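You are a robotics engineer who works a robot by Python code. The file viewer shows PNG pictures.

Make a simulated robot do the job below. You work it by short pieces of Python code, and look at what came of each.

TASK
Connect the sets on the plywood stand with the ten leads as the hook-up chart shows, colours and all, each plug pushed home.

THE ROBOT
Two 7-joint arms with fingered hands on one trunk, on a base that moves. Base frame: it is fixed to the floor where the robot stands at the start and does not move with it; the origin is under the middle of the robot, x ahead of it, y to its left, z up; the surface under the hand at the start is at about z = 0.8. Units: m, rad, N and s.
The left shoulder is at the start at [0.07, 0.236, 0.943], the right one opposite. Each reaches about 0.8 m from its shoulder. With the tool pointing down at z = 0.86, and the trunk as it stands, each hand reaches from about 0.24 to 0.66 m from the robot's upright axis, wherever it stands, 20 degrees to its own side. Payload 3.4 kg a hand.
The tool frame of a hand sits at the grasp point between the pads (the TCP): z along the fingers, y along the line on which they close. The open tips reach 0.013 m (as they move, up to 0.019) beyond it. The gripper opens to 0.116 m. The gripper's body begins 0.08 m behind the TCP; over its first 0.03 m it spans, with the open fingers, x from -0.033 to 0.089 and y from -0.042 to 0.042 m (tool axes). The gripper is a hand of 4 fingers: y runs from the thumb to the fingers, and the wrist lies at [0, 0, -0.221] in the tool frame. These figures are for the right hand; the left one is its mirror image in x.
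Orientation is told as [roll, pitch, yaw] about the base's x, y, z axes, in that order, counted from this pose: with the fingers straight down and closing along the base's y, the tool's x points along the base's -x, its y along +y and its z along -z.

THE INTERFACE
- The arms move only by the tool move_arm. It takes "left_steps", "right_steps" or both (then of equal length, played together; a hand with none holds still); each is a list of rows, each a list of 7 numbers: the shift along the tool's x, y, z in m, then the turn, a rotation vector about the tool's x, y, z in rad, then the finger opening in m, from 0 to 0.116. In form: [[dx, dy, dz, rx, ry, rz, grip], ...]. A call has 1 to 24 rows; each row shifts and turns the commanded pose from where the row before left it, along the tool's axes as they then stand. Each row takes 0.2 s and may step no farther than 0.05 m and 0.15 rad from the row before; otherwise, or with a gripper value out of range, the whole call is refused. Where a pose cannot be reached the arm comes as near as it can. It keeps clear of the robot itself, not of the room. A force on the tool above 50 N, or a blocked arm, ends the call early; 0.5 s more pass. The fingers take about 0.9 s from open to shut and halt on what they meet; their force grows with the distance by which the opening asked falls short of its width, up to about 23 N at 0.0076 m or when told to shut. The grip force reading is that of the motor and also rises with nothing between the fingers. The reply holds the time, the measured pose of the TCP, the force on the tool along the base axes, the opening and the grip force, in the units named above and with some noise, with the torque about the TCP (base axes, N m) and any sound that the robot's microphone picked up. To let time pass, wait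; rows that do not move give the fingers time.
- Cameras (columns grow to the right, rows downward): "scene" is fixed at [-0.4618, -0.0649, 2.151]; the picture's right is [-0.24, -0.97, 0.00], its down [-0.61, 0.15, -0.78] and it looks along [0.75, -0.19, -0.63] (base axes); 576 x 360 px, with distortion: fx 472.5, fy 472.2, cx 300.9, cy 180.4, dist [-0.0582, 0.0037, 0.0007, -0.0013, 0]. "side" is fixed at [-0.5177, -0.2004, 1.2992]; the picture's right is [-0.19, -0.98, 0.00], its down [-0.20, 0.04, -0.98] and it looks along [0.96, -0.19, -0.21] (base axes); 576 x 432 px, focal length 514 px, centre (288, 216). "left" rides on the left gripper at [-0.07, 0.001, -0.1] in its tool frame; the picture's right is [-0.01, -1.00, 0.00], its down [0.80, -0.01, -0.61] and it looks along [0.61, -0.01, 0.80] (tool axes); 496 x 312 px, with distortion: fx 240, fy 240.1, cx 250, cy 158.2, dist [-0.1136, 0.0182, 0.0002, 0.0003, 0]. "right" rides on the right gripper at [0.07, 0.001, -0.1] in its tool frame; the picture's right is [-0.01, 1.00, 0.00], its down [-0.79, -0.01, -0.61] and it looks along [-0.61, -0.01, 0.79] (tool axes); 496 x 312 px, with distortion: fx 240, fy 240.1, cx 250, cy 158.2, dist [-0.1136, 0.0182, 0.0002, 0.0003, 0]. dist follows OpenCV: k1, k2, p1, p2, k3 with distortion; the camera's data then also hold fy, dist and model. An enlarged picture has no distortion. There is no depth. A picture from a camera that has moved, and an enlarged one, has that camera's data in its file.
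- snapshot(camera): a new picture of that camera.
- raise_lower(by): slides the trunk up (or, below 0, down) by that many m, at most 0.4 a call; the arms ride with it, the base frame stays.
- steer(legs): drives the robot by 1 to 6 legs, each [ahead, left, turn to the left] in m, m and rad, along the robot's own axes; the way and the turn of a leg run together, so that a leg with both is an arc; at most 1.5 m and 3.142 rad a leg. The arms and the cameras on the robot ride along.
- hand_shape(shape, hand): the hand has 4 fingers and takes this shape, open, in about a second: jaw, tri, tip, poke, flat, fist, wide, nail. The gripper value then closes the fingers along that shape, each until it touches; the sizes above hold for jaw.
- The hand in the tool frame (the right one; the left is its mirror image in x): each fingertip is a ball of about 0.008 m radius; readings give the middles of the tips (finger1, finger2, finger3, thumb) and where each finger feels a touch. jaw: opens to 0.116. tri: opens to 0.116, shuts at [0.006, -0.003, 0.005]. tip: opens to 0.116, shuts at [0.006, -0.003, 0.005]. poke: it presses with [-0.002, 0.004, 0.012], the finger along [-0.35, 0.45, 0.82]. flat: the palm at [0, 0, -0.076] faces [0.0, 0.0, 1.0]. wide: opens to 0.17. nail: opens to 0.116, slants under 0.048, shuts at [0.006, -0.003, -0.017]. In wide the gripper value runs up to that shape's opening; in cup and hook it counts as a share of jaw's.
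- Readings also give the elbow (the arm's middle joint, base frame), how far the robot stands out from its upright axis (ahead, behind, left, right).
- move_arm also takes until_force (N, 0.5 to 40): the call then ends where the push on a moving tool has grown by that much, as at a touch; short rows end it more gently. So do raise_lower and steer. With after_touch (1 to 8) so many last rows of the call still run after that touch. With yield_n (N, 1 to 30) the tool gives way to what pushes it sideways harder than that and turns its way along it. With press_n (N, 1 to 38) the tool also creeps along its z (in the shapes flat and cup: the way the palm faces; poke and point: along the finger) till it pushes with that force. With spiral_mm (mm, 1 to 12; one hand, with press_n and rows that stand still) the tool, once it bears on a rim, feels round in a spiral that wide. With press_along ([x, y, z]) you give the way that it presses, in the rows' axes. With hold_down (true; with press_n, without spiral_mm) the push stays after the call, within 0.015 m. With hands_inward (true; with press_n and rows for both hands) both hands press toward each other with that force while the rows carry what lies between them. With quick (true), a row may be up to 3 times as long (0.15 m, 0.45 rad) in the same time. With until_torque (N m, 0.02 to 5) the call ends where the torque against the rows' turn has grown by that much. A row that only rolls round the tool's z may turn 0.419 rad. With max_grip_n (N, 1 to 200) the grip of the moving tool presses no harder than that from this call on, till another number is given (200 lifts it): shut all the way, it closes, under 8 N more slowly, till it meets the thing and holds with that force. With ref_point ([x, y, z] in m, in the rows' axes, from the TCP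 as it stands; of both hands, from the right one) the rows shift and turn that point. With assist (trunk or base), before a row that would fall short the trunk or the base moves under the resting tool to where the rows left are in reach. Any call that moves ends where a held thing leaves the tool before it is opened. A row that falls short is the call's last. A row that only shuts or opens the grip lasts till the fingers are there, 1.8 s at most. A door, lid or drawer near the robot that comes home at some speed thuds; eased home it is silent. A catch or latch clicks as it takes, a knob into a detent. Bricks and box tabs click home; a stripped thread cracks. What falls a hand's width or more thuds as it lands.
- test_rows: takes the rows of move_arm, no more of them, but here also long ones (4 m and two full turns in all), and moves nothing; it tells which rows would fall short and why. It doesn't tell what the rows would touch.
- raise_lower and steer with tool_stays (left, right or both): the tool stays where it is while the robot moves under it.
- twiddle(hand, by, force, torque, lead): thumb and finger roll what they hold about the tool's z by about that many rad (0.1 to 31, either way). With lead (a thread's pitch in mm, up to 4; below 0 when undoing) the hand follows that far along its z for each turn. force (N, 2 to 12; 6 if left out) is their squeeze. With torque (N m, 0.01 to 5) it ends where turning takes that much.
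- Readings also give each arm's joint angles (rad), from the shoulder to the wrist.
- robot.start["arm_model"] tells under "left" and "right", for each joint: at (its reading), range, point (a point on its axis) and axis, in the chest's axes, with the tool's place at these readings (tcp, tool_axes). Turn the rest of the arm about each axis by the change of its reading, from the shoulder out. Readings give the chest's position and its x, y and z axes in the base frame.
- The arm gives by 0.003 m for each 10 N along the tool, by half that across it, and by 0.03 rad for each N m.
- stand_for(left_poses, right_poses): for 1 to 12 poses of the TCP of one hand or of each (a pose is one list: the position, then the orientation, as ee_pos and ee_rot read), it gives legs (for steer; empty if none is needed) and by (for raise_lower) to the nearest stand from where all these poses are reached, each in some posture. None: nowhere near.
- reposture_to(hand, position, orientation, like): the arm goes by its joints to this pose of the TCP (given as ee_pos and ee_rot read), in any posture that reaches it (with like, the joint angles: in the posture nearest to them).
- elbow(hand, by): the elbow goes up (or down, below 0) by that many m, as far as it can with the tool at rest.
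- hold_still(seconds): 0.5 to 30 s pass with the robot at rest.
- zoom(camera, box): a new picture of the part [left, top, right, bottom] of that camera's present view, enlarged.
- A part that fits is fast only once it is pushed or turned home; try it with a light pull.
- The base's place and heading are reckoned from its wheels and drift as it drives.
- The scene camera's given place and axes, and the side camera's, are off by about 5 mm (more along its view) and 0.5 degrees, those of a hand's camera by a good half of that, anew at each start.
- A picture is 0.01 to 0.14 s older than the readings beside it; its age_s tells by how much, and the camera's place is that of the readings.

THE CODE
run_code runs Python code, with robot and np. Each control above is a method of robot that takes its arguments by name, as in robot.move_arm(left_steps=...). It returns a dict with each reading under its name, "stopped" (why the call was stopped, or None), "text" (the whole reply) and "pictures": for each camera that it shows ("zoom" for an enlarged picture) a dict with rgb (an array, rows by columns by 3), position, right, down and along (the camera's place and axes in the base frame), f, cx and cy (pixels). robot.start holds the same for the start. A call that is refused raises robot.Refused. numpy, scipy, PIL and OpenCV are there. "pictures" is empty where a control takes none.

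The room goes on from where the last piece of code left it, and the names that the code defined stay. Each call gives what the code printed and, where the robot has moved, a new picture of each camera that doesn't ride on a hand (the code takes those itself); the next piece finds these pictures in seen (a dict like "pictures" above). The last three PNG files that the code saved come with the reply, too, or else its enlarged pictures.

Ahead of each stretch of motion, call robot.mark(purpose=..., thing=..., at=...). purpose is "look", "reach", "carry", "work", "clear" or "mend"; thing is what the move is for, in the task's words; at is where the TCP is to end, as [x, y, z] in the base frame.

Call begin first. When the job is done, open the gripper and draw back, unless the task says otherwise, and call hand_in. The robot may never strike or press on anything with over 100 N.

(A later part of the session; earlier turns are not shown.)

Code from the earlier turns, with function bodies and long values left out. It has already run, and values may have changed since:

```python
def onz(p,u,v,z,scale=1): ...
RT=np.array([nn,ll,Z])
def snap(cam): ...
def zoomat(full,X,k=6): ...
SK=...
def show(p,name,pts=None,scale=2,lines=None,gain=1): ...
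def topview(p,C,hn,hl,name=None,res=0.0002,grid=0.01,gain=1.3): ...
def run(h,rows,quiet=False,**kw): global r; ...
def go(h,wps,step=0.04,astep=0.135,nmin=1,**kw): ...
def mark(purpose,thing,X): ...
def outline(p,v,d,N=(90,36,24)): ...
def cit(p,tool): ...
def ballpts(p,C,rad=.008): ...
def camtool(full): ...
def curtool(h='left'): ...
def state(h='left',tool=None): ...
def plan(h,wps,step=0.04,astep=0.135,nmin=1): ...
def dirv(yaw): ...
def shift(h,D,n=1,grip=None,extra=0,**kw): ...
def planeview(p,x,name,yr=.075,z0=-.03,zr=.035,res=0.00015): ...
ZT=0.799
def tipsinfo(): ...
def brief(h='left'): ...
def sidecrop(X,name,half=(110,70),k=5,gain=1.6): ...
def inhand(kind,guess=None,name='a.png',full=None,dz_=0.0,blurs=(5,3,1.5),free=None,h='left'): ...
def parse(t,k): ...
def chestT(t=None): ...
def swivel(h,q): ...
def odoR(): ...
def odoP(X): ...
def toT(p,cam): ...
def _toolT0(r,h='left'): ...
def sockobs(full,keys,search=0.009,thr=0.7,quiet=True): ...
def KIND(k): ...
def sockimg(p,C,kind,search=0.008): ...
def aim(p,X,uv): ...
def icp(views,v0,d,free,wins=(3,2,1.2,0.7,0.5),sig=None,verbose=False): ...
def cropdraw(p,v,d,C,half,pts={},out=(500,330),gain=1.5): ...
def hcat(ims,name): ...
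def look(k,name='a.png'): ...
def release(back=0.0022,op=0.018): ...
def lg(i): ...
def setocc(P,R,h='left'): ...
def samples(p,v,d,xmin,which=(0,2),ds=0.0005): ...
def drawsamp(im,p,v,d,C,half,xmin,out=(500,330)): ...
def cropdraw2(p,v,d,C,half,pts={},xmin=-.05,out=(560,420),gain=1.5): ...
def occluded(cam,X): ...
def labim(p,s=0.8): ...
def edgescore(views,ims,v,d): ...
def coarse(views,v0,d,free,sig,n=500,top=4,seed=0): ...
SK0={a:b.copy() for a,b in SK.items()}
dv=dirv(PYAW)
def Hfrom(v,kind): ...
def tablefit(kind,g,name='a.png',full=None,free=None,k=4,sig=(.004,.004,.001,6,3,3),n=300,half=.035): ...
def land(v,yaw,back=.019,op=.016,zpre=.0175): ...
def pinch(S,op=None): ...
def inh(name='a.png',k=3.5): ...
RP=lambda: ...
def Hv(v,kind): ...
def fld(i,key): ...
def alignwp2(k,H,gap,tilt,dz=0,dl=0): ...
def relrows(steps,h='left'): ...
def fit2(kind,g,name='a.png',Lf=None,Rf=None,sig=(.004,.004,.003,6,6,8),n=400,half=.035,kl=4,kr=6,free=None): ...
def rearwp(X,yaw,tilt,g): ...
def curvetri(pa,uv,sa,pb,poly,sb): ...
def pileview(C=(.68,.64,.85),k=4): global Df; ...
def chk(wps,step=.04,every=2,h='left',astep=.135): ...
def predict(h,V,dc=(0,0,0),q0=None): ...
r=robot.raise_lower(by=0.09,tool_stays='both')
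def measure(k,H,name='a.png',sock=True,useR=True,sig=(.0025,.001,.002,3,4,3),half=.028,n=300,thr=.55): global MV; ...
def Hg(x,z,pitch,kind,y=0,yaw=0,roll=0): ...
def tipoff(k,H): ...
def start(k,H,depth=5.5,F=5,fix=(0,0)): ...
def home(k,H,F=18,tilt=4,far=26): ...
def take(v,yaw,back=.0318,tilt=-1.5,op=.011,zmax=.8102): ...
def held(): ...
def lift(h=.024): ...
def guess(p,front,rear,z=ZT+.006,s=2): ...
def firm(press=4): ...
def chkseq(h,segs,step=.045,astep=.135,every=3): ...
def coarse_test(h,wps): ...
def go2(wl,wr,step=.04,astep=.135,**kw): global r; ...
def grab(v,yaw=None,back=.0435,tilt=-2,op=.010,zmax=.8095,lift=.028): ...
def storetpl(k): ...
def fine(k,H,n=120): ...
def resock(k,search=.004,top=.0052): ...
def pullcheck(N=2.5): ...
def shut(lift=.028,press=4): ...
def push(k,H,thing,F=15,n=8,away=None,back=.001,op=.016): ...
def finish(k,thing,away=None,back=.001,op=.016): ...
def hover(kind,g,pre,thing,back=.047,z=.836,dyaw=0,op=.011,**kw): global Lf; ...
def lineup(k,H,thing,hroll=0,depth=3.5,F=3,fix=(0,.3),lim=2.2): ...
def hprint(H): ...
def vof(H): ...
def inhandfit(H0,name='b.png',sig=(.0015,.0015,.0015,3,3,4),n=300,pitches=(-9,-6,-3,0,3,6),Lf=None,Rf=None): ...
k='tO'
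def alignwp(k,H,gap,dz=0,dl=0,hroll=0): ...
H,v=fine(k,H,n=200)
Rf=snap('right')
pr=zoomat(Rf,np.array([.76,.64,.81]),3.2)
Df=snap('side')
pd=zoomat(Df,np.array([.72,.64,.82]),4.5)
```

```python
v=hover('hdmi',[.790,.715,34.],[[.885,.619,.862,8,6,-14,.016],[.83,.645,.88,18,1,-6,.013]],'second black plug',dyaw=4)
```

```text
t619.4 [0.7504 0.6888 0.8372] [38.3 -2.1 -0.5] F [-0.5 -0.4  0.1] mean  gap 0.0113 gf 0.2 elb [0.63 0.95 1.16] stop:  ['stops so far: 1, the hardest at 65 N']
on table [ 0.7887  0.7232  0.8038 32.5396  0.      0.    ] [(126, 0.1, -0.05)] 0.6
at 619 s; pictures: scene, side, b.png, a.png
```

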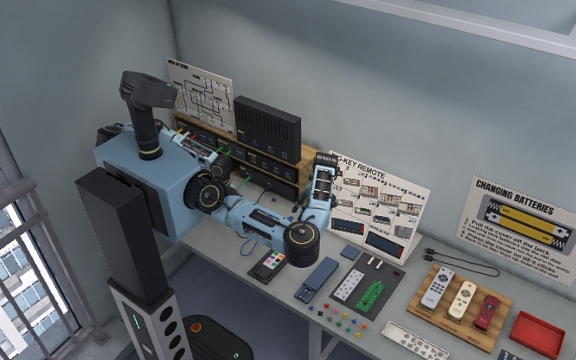

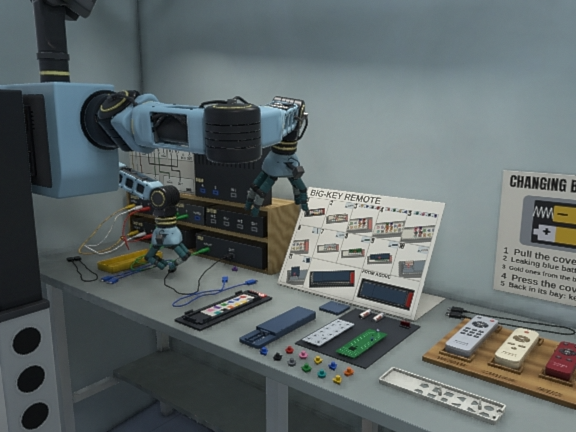

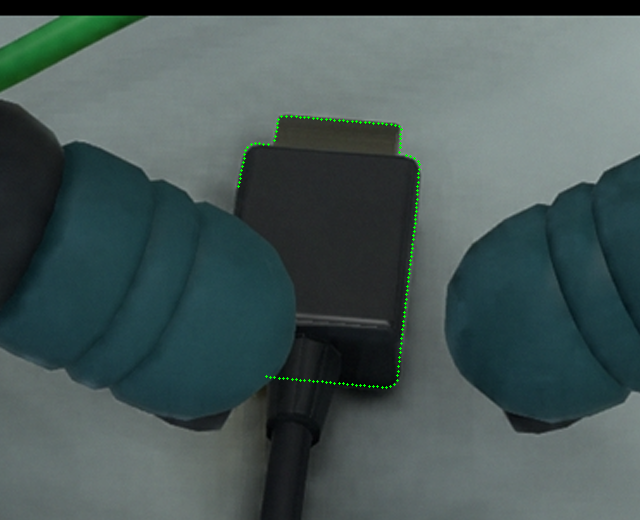

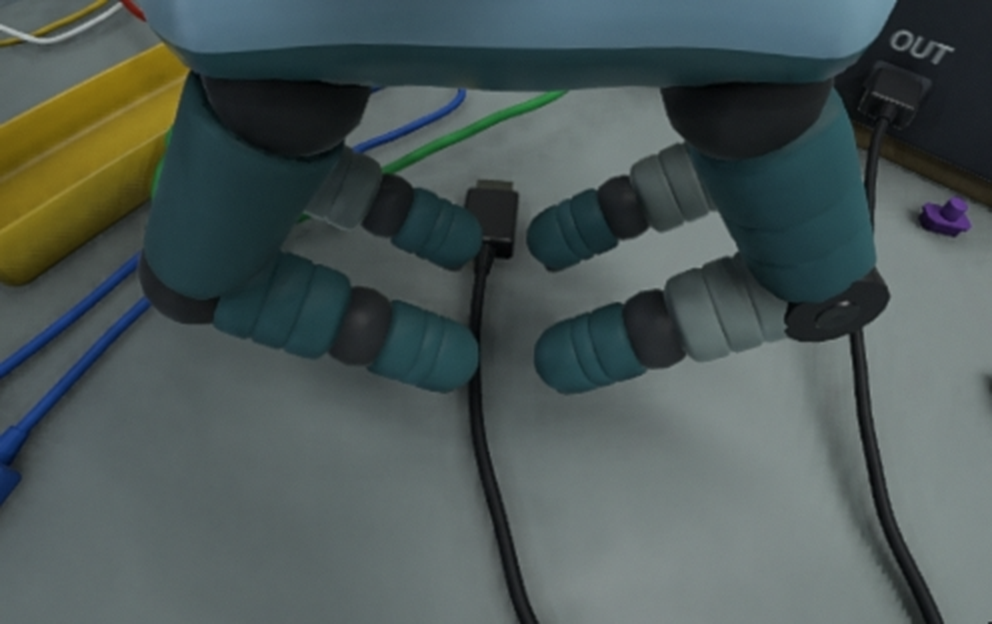

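```python
if grab(v,yaw=v[3]+4,back=.0445,zmax=.8102):
    shut()
    if r['left_gripper_force']>8:
        H=inhandfit(Hg(43.5,9,-7,'hdmi',y=8,yaw=-11,roll=4))
```

```text
t622.3 [0.7515 0.6979 0.8069] [36.5 -1.7  0.2] F [-0.   0.3 -0.7] mean  gap 0.0108 gf 0.1 elb [0.63 0.95 1.15] stop: stopped in row 6 (left hand): the force on the tool changed by as much as was asked; the c ['stops so far: 1, the hardest at 65 N']
   tips [[-0.0191, 0.0125, -0.0174], [0.0195, 0.0129, -0.0168], [0.0193, -0.0132, -0.0172], [-0.0192, -0.0133, -0.0184]] touch None
t623.7 [0.7522 0.6967 0.8087] [36.5 -2.   0.1] F [ 1.5 -0.7  3.6] mean [ 0.7 -0.2  4.1] gap 0.0001 gf 22.3 elb [0.63 0.95 1.15] stop:  ['stops so far: 1, the hardest at 65 N']
t625.0 [0.7508 0.6981 0.8338] [36.4 -2.   0.3] F [-0.2  0.3  0. ] mean  gap 0.0001 gf 22.0 elb [0.63 0.95 1.16] stop:  ['stops so far: 1, the hardest at 65 N']
   tips [[-0.0186, 0.0061, -0.0156], [0.0192, 0.0069, -0.0172], [0.0183, -0.0064, -0.0169], [-0.0186, -0.0047, -0.0164]] touch None
in hand [43.3  7.4 11. ] [-10.1  -7.2   8.6]
[ 0.7896  0.7177  0.8212 26.3615 -9.3086  8.5921] [(103, 0.08, -0.01), (43, 0.3, 0.04)] 1.23 right shift mm -3.0 -9.0
at 625 s; pictures: scene, side, a.png, b.png
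```

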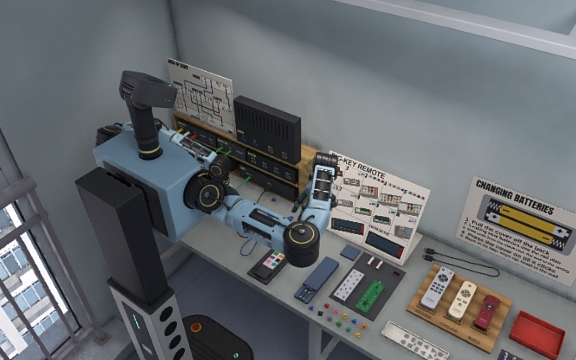

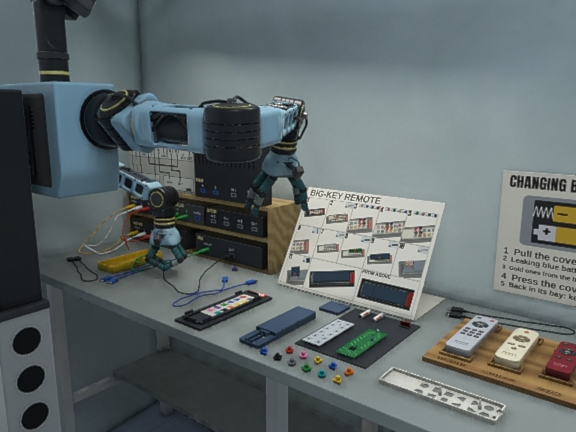

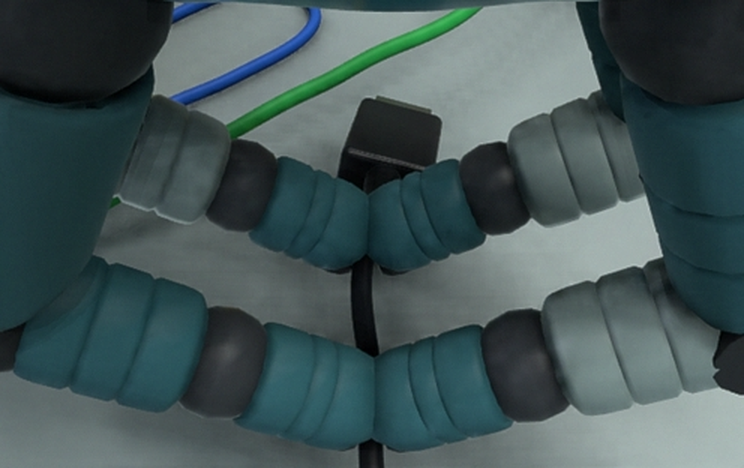

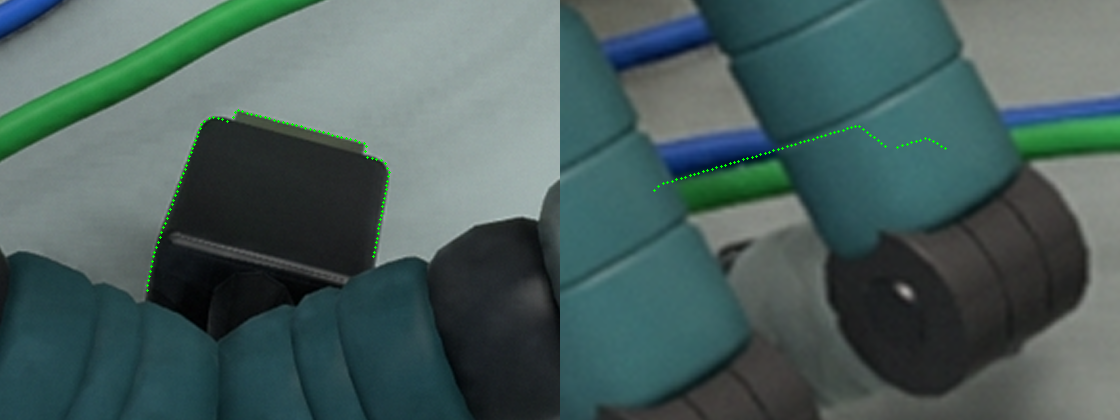

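```python
k='s1';SK0[k]=np.array([0.9342,0.6965,0.9338]);SK[k]=SK0[k].copy()
w=alignwp(k,H,.023);w[2]-=.002;w[1]+=.001;print(np.round(w,3))
mark('carry','second black plug',w)
go('left',[[.775,.695,.885,26,2,0,0],[.83,.695,.93,14,6,0,0],w],step=.025,astep=.1)
H,v=measure(k,H,sig=(.002,.001,.002,2,2,10),n=500);storetpl(k)
Df=snap('side');pd=zoomat(Df,np.array([.78,.66,.87]),4);show(pd,'c.png',scale=1.6,gain=1.3)
```

```text
[ 0.858  0.695  0.937 11.282  7.354  0.     0.   ]
t627.3 [0.8582 0.6955 0.9376] [11.4  7.6  0.1] F [-1.   0.2 -0.9] mean  gap 0.0001 gf 22.1 elb [0.65 0.94 1.22] stop:  ['stops so far: 1, the hardest at 65 N']
socket off prior by [ 0.6  0.4 -0.2]
right cam socket off (mm) [ 1.3 -1.1] 0.86
in hand [44.7  8.2  6.9] [-10.8  -2.2   5.6] | world ang [0.6 5.2 7.1] | socket-tip (ahead,left,up) [21.9 -0.1 -4. ] [(120, 0.1, -0.06), (88, 0.12, 0.01)] 0.72
at 628 s; pictures: scene, side, a.png, c.png
```

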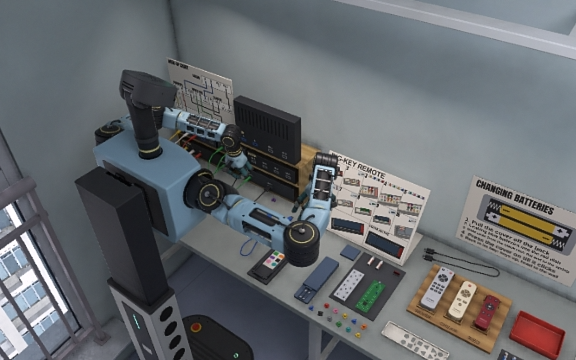

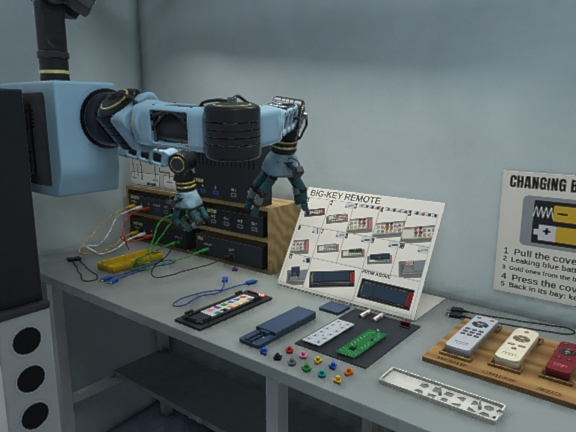

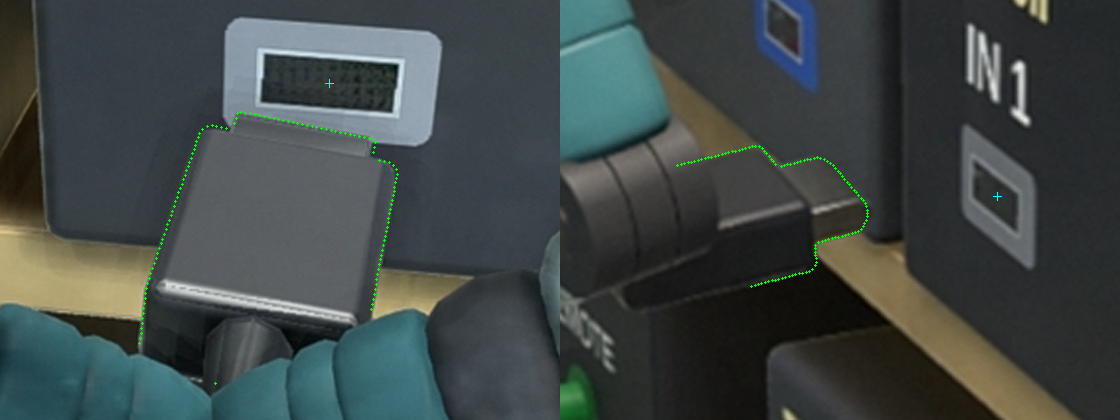

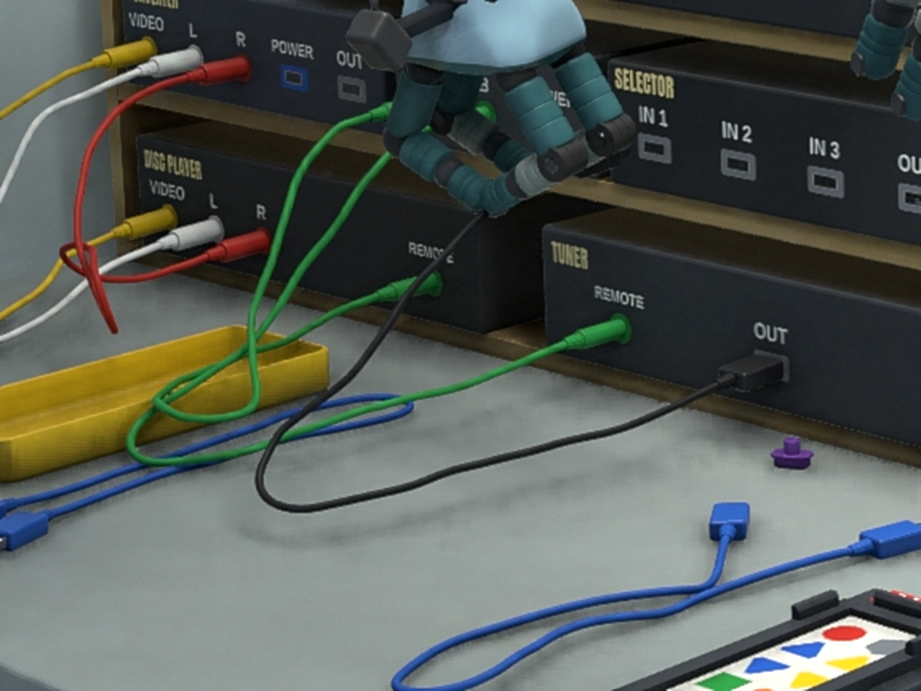

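```python
H=lineup(k,H,'second black plug',depth=4,F=4,fix=(0,.8))
```

```text
t628.9 [0.876  0.6944 0.9385] [11.9  2.3 -0.3] F [-0.4 -0.3 -0.3] mean  gap 0.0001 gf 22.4 elb [0.66 0.93 1.21] stop:  ['stops so far: 1, the hardest at 65 N']
socket re-found, moved [ 0.  -0.4 -0. ] 0.97
in hand [44.5  8.1  6.7] [-10.3  -2.5   3.9] | world ang [ 1.6 -0.2  4.1] | socket-tip (ahead,left,up) [ 4.5  0.5 -0. ] [(119, 0.12, -0.1), (61, 0.16, -0.08)] 0.82
before start [ 4.5  0.5 -0.1] -0.2
t630.2 [0.882  0.6946 0.9401] [11.6  2.3 -0.2] F [-3.3 -0.2  0.2] mean  gap 0.0001 gf 22.4 elb [0.67 0.92 1.22] stop:  ['stops so far: 1, the hardest at 65 N']
after start [-1.5  0.6 -1.7] -0.2
   tips [[-0.0186, 0.0061, -0.0156], [0.0192, 0.0069, -0.0172], [0.0183, -0.0064, -0.0169], [-0.0186, -0.0047, -0.0164]] touch None
at 630 s; pictures: scene, side, a.png, b.png
```

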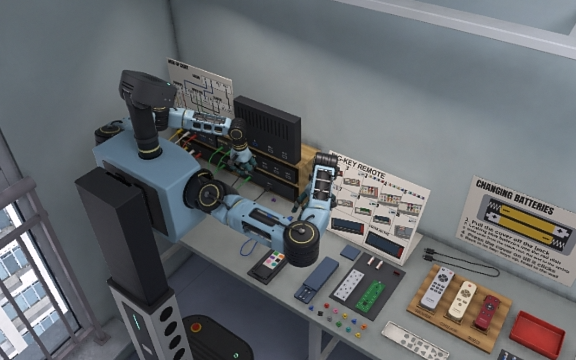

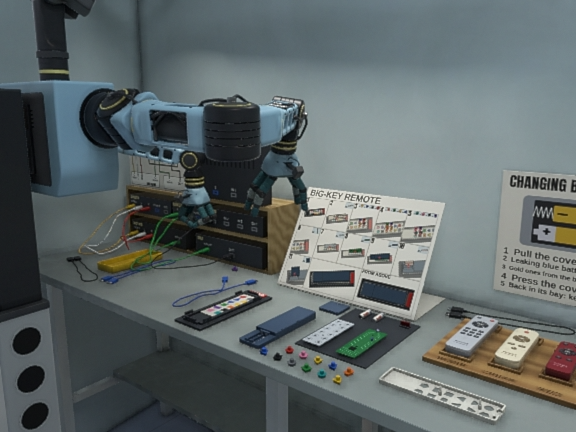

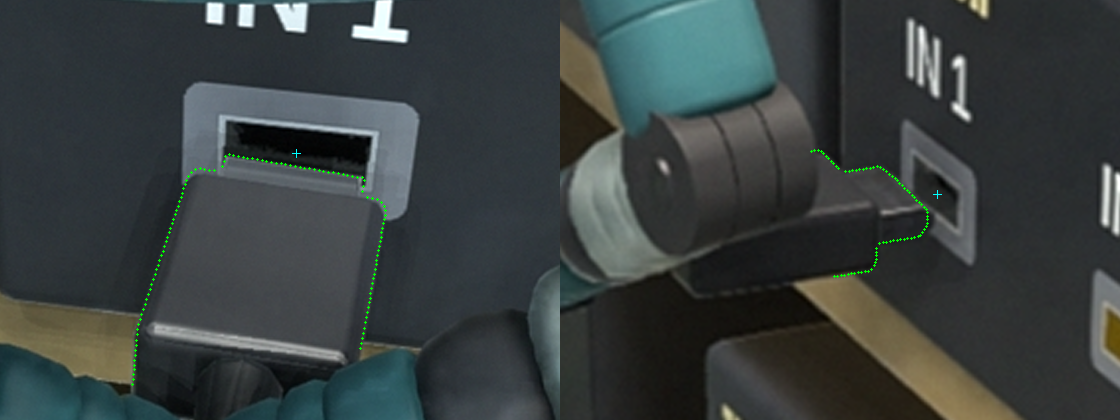

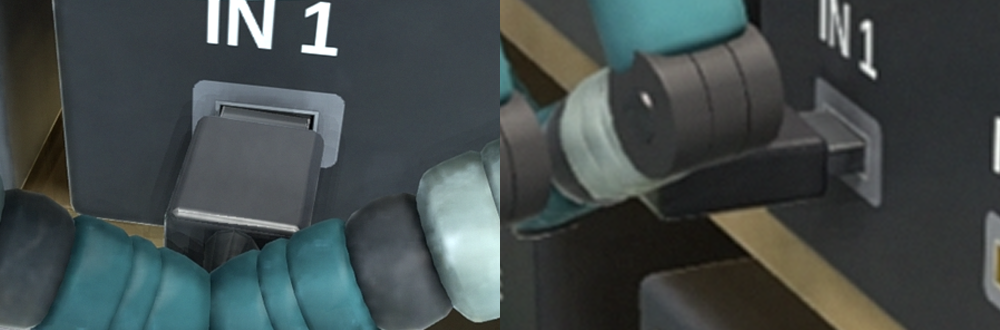

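```python
def ease(k,H,thing,dz=-.9,dl=0,**kw):
    p0=state()[0]
    run('left',relrows([(1,dl*.6,dz*.6,0),(1.2,dl*.4,dz*.4,0),(1.5,0,0,0),(1.5,0,0,0)]),until_force=7);o,_=tipoff(k,H);print(np.round(o,1))
    F=-(RT@np.array(r['left_wrist_force']))@dv
    if -o[0]-F/3.5>2.5: return push(k,H,thing,F=16,n=5,**kw)
    tipsinfo();look(k,'c.png');return False
ease(k,H,'second black plug')
```

```text
t631.3 [0.8863 0.6947 0.9391] [11.9  2.4 -0.3] F [-8.1 -0.8 -0.4] mean  gap 0.0001 gf 21.6 elb [0.67 0.92 1.21] stop:  ['stops so far: 1, the hardest at 65 N']
[-5.7  0.4 -0.8]
t632.7 [0.8922 0.694  0.9393] [11.8  2.5 -0.2] F [-19.8  -0.7   0.4] mean  gap 0.0001 gf 22.0 elb [0.67 0.91 1.21] stop:  ['heard: snap', 'stops so far: 1, the hardest at 65 N']
(array([-11.6195,   1.3048,  -1.0939]), np.float64(0.00526405269630423))
pull -0.2 N, hand back 4.4 mm []
at 637 s; pictures: scene, side, c.png
```

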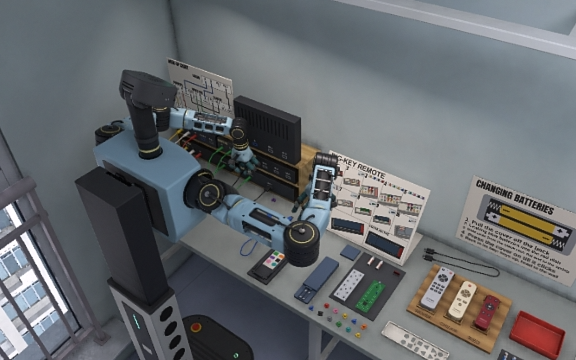

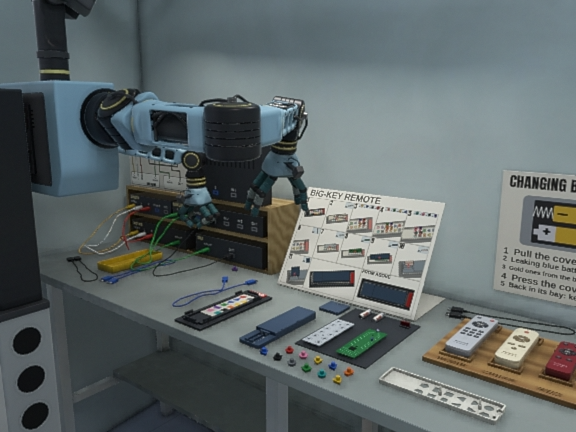

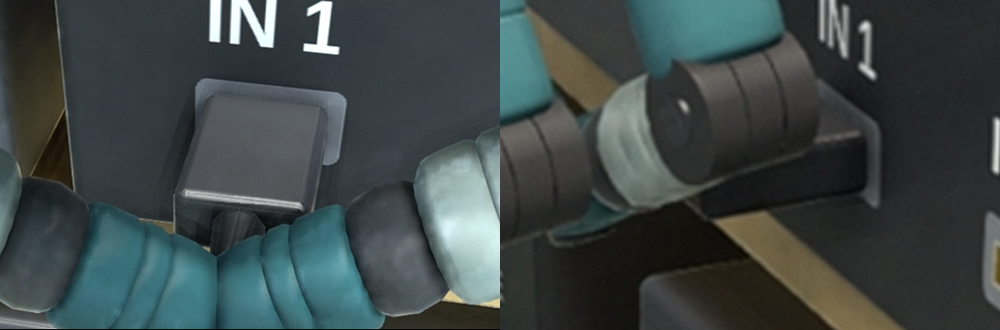

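```python
def pullcheck(N=2.5):
    p0=state()[0];F=-(RT@np.array(r['left_wrist_force']))@dv
    if F>3: shift('left',-dv*(F-1)/3300,n=2,quiet=True)
    for i in range(3):
        F=-(RT@np.array(r['left_wrist_force']))@dv
        shift('left',-dv*float(np.clip((F+N)/2000,.0013,.003)),n=1,extra=2,quiet=True)
        f=(RT@np.array(r['left_mean force']))@dv
        if f>1.3 or r['stopped']: break
    print('pull %.1f N, hand back %.1f mm'%(f,-(state()[0]-p0)@dv*1000),r['stopped'],[l for l in r['text'].split('\n') if 'heard' in l])
v=hover('hdmi',[.655,1.074,76.],[[.882,.693,.968,12,2,0,.016],[.80,.74,.99,25,0,0,.013],[.68,.93,.95,62,-2,0,.011]],'first plug of the second black lead',op=.009)
```

```text
t640.9 [0.643  1.0327 0.836 ] [76.2 -2.4  0.1] F [-0.5  0.5 -0.2] mean  gap 0.0091 gf 0.2 elb [0.43 1.1  1.25] stop:  ['stops so far: 1, the hardest at 65 N']
on table [ 0.6558  1.0733  0.8038 76.2473  0.      0.    ] [(98, 0.08, 0.02)] 0.39
at 641 s; pictures: scene, side, b.png, a.png
```

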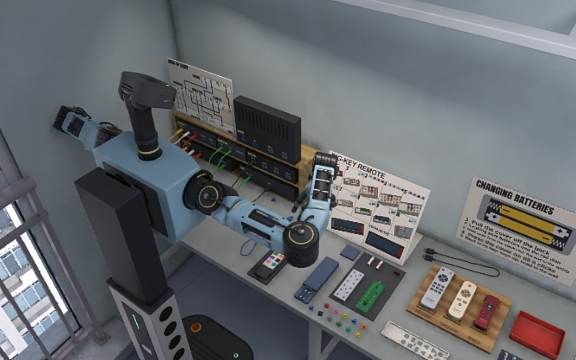

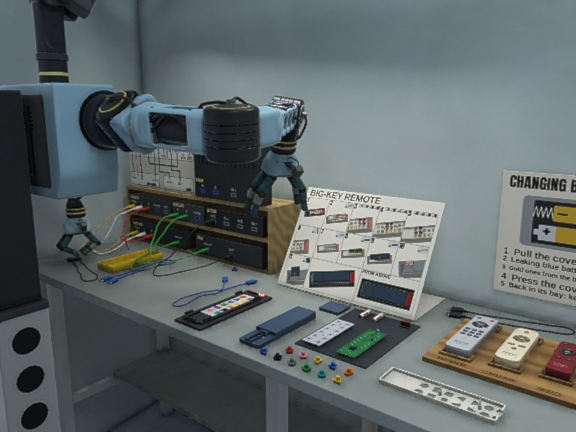

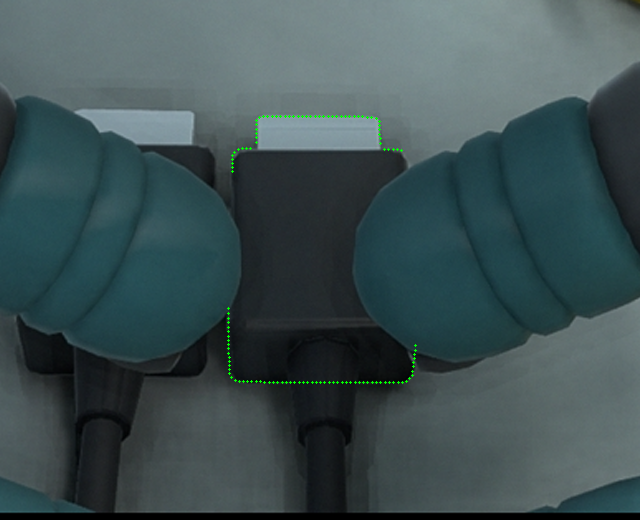

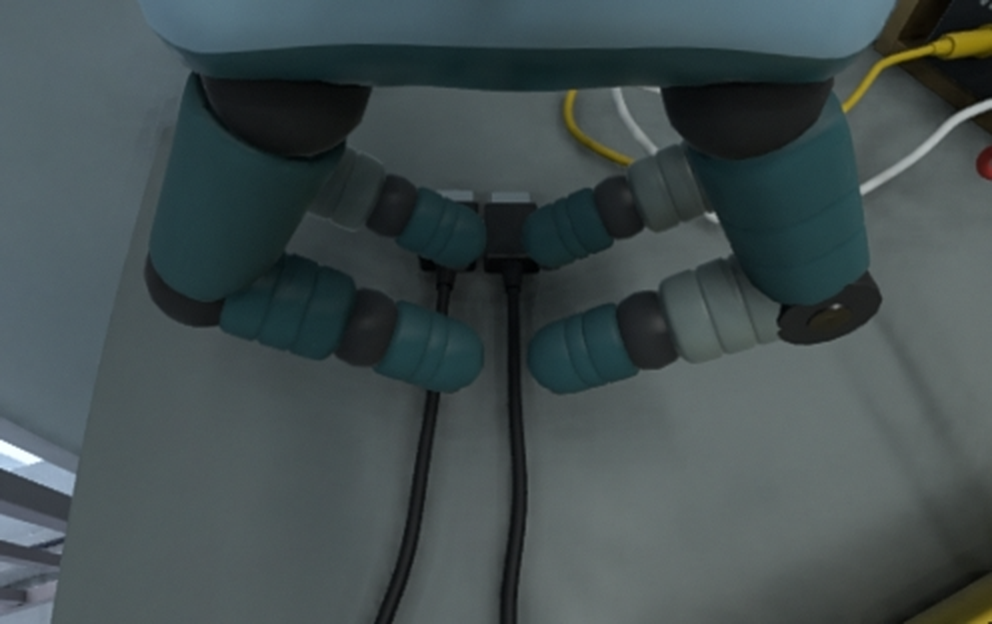

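```python
v2=v.copy();v2[:3]-=.0007*dirv(v[3]+90)
if grab(v2,yaw=v[3]+.5,back=.0448,op=.008,zmax=.8095): shut()
```

```text
t643.8 [0.6452 1.0304 0.8068] [76.8 -1.4  0.2] F [-0.2  1.3  2.5] mean  gap 0.009 gf 0.0 elb [0.45 1.1  1.23] stop: stopped in row 6 (left hand): the force on the tool changed by as much as was asked; the c ['stops so far: 1, the hardest at 65 N']
   tips [[-0.0192, 0.012, -0.017], [0.0193, 0.0125, -0.0189], [0.0192, -0.0121, -0.0175], [-0.0187, -0.0125, -0.0184]] touch [None, [0.022, 0.009, -0.0087], [0.0234, -0.0095, -0.0095], None]
t645.2 [0.6453 1.0298 0.807 ] [76.8 -1.4  0.2] F [0.9 0.4 3.1] mean [0.3 0.2 4.7] gap 0.0 gf 22.3 elb [0.45 1.1  1.23] stop:  ['stops so far: 1, the hardest at 65 N']
t646.6 [0.6449 1.0313 0.8349] [76.9 -1.5  0.1] F [ 0.4  0.7 -0.3] mean  gap 0.0 gf 22.1 elb [0.43 1.11 1.25] stop:  ['stops so far: 1, the hardest at 65 N']
   tips [[-0.0191, 0.0057, -0.0155], [0.0193, 0.0063, -0.0167], [0.0194, -0.0056, -0.0165], [-0.0194, -0.0055, -0.0168]] touch None
at 647 s; pictures: scene, side, a.png
```

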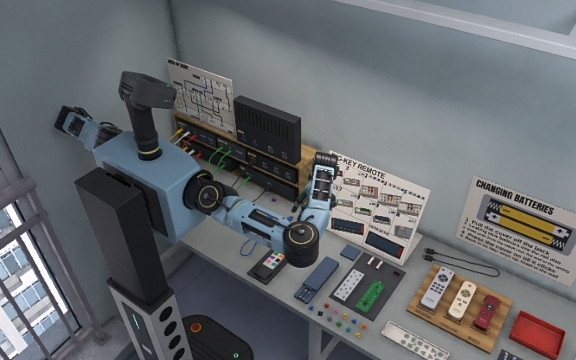

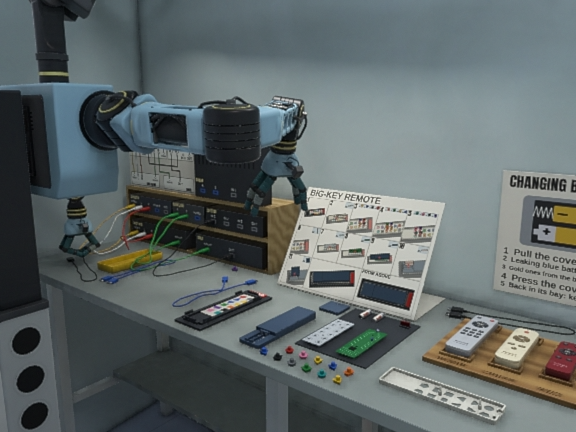

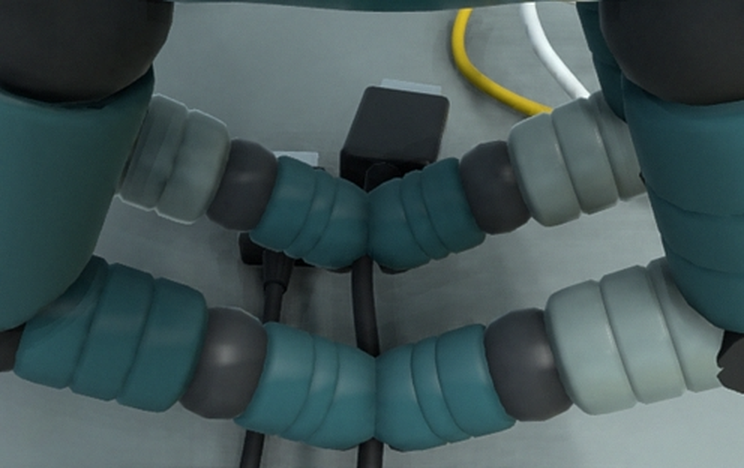

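```python
k='s2';SK0[k]=np.array([0.9358,0.6372,0.9337]);SK[k]=SK0[k].copy();H0=Hg(44.5,7,-3,'hdmi',y=8,yaw=-10.5,roll=5)
w=alignwp(k,H0,.022);w[2]-=.003;w[4]=5;w[1]+=.003;print(np.round(w,3))
mark('carry','first plug of the second black lead',w)
W=[[.635,.98,.905,58,-2,0,0],[.64,.81,.975,15,-2,0,0],[.71,.665,.98,-5,1,0,0],[.80,.635,.955,6,4,0,0],w]
chk(W,every=5)
go('left',W,step=.03)
H,v=measure(k,H0,sig=(.002,.0015,.002,2,3,8),n=500);storetpl(k)
Df=snap('side');pd=zoomat(Df,np.array([.72,.80,.87]),2.8);show(pd,'c.png',scale=1.8,gain=1.4)
```

```text
[ 0.86   0.638  0.935 11.785  5.     0.     0.   ]
18 every row is in reach
left fingertips at the last pose, as now bent (base frame): [[1.008, -0.218, 0.932], [1.038, -0.241, 0.937], [1.045, -0.232, 0.937], [1.015, -0.209, 0.933]]
[[ 0.64  1.02  0.85  0.43  1.11  1.25  0.    0.99  1.58 -1.74  2.    1.24 -0.9   0.22]
 [ 0.64  0.91  0.95  0.43  1.11  1.26  0.    1.1   1.58 -1.59  2.44  1.22 -1.26 -0.04]
 [ 0.66  0.73  0.98  0.58  1.03  1.18  0.    1.08  0.88 -1.44  2.37  1.19 -1.62 -0.09]
 [ 0.81  0.64  0.95  0.65  0.91  1.17  0.    1.15  0.38 -1.45  1.67  1.11 -1.56 -0.2 ]]
t652.1 [0.8586 0.6333 0.9352] [11.7  4.8 -0. ] F [-1.1 -0.2  0.4] mean  gap 0.0 gf 21.9 elb [0.66 0.89 1.18] stop:  ['stops so far: 1, the hardest at 65 N']
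socket off prior by [-0.2 -1.7 -0.4]
right cam socket off (mm) [ 1.1 -2.4] 0.87
in hand [43.2  9.1  6.2] [-12.1  -4.1   4.9] | world ang [-0.4  0.6  5.9] | socket-tip (ahead,left,up) [23.7  1.8  0.6] [(114, 0.09, -0.05), (102, 0.25, 0.01)] 0.87
at 652 s; pictures: scene, side, a.png, c.png
```

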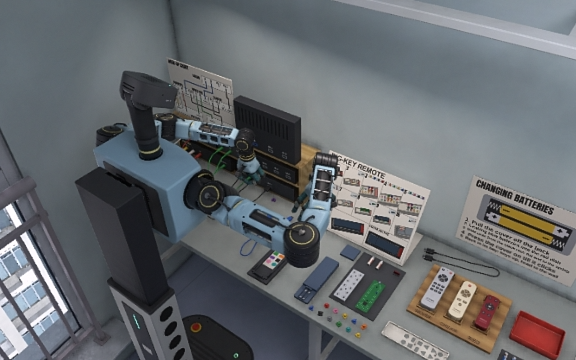

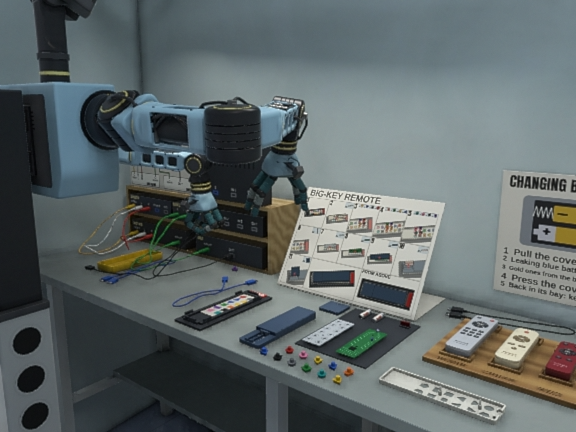

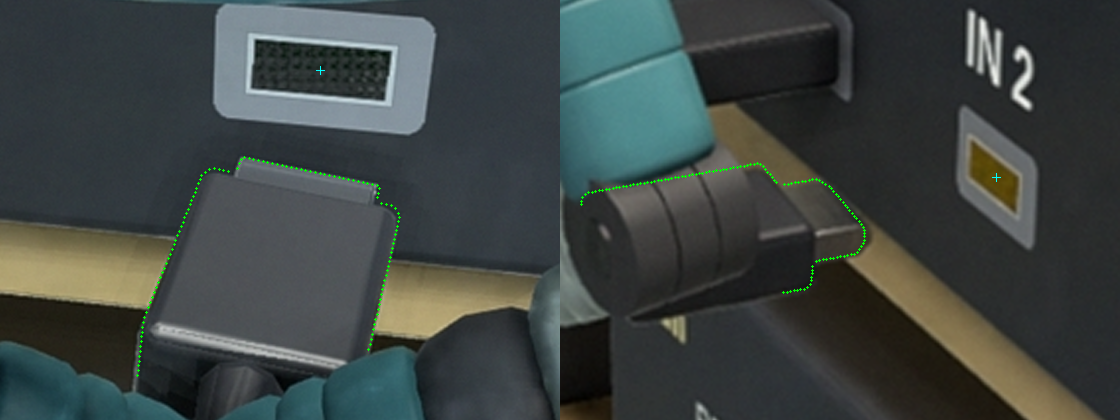

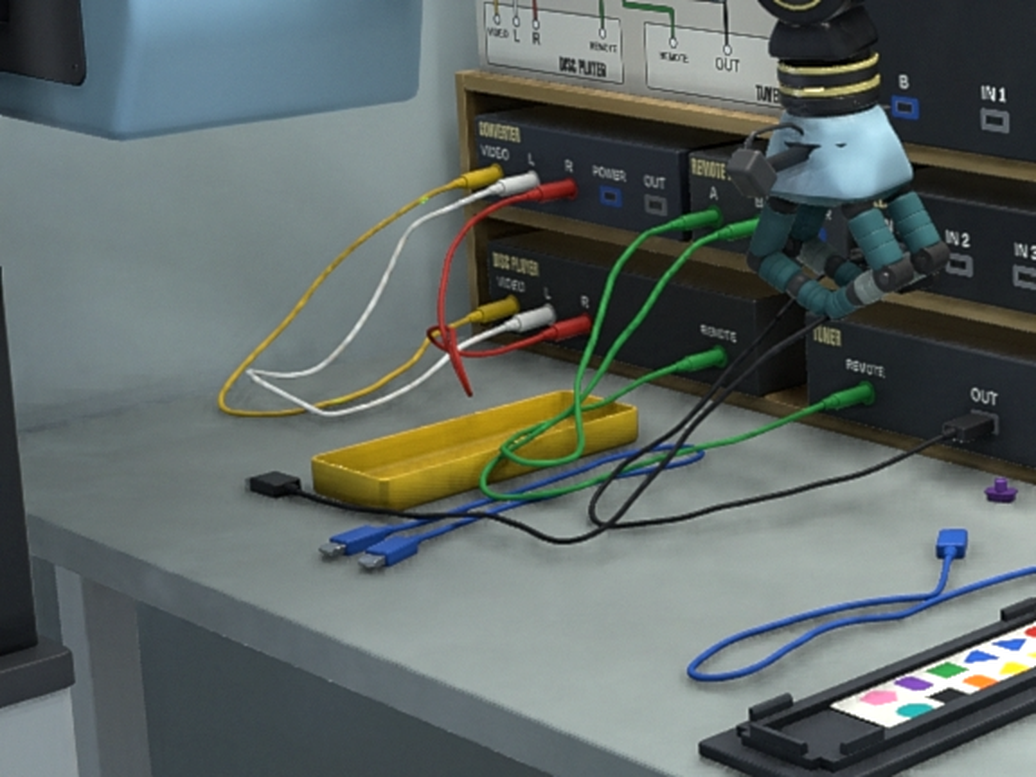

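```python
H=lineup(k,H,'first plug of the second black lead',depth=4,F=4,fix=(0,.6))
```

```text
t653.2 [0.8777 0.6358 0.9355] [13.2  4.3 -0.3] F [0.1 1.1 0.5] mean  gap 0.0 gf 21.6 elb [0.67 0.88 1.18] stop:  ['stops so far: 1, the hardest at 65 N']
socket re-found, moved [-0.7  1.7 -0.9] 0.96
in hand [43.7  9.   6.2] [-11.6  -5.4   6.7] | world ang [ 1.6 -1.1  7.3] | socket-tip (ahead,left,up) [ 3.5 -0.3  0. ] [(109, 0.07, -0.03), (79, 0.12, 0.02)] 0.86
before start [ 3.5 -0.3 -0. ] -1.1
t655.6 [0.8851 0.6336 0.938 ] [13.2  4.4 -0.4] F [-4.4  0.4 -0.7] mean  gap 0.0 gf 21.6 elb [0.67 0.88 1.18] stop:  ['stops so far: 1, the hardest at 65 N']
after start [-3.9  2.2 -2.7] -1.1
   tips [[-0.0184, 0.0062, -0.0166], [0.0193, 0.0063, -0.0167], [0.0194, -0.0056, -0.0165], [-0.0194, -0.0047, -0.0155]] touch None
at 656 s; pictures: scene, side, a.png, b.png
```

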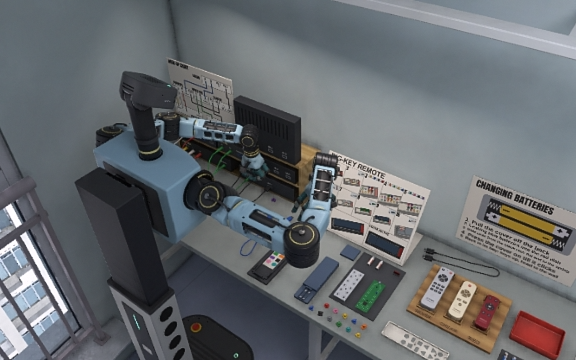

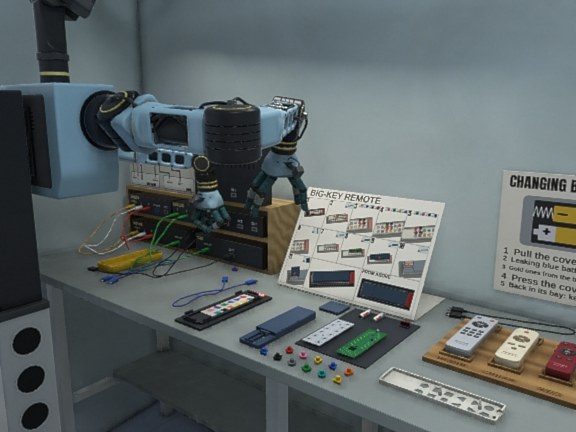

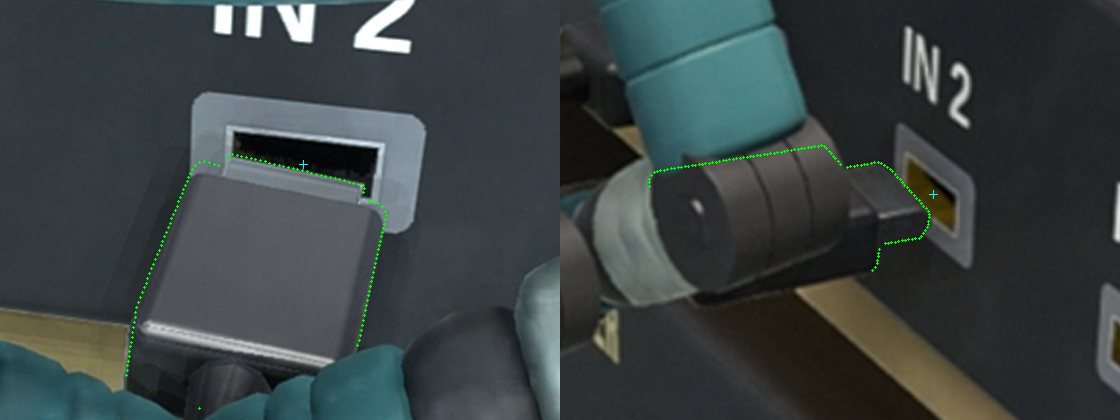

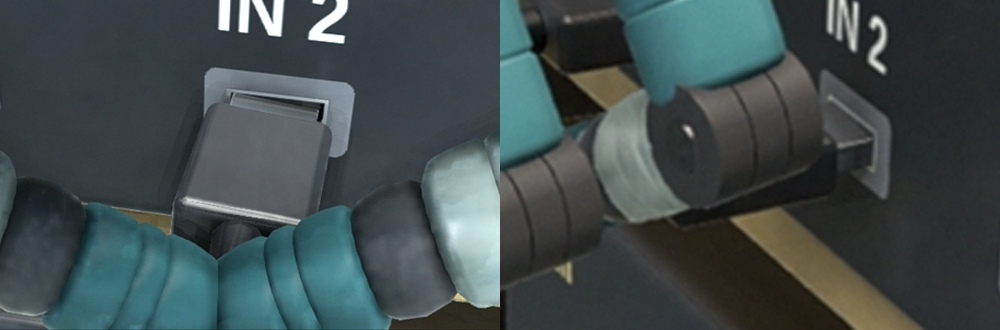

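```python
run('left',relrows([(-.2,0,.6,0),(0.4,0,.4,0),(1,0,0,0),(1.,0,-.2,0)]),until_force=4);print(tipoff(k,H));look(k,'b.png')
ease(k,H,'first plug of the second black lead',dz=-1.1,dl=.3)
```

```text
t657.0 [0.8859 0.6338 0.9375] [13.2  4.4 -0.5] F [-6.1 -0.3 -0.1] mean  gap 0.0 gf 22.0 elb [0.67 0.87 1.19] stop:  ['stops so far: 1, the hardest at 65 N']
(array([-4.7241,  1.9737, -2.2678]), np.float64(-1.0373583733183567))
t658.1 [0.8889 0.6335 0.9383] [13.1  4.4 -0.4] F [-11.   -0.4  -0.4] mean  gap 0.0 gf 22.0 elb [0.67 0.87 1.19] stop:  ['stops so far: 1, the hardest at 65 N']
[-7.7  2.5 -3. ]
t659.9 [0.8942 0.6335 0.9375] [13.2  4.5 -0.4] F [-11.2  -0.    0.8] mean  gap 0.0 gf 4.8 elb [0.67 0.87 1.18] stop: stopped in row 5 (left hand): the force on the tool changed by as much as was asked; the c ['heard: snap', 'stops so far: 1, the hardest at 65 N']
(array([-12.9738,   2.4961,  -2.1518]), np.float64(-0.9377176621990192))
pull 4.0 N, hand back 3.7 mm None []
at 673 s; pictures: scene, side, b.png, c.png
```

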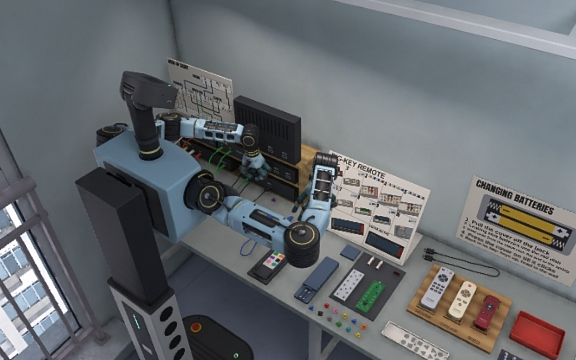

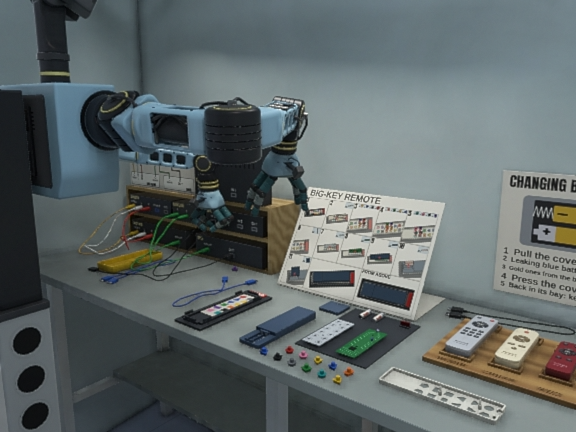

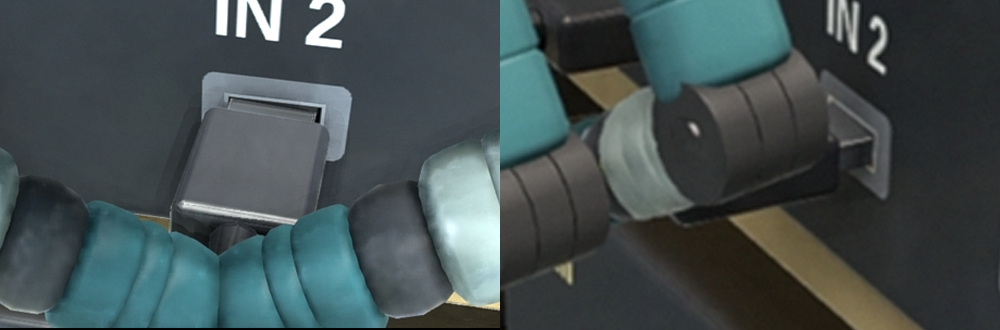

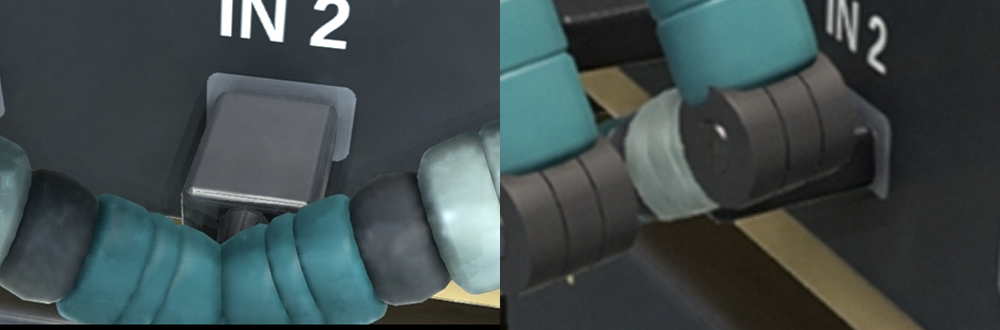

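```python
Df=snap('side');pd=zoomat(Df,np.array([.63,.86,.81]),7);show(pd,'a.png',scale=1.8,gain=1.5)
print('plug',onz(pd,0,0,ZT,1.8))
topview(pd,np.array([.62,.87,ZT+.004]),.09,.14,'b.png',res=.0003,gain=1.5)
```

```text
plug [0.7553 1.3633 0.799 ]
at 673 s; pictures: a.png, b.png
```

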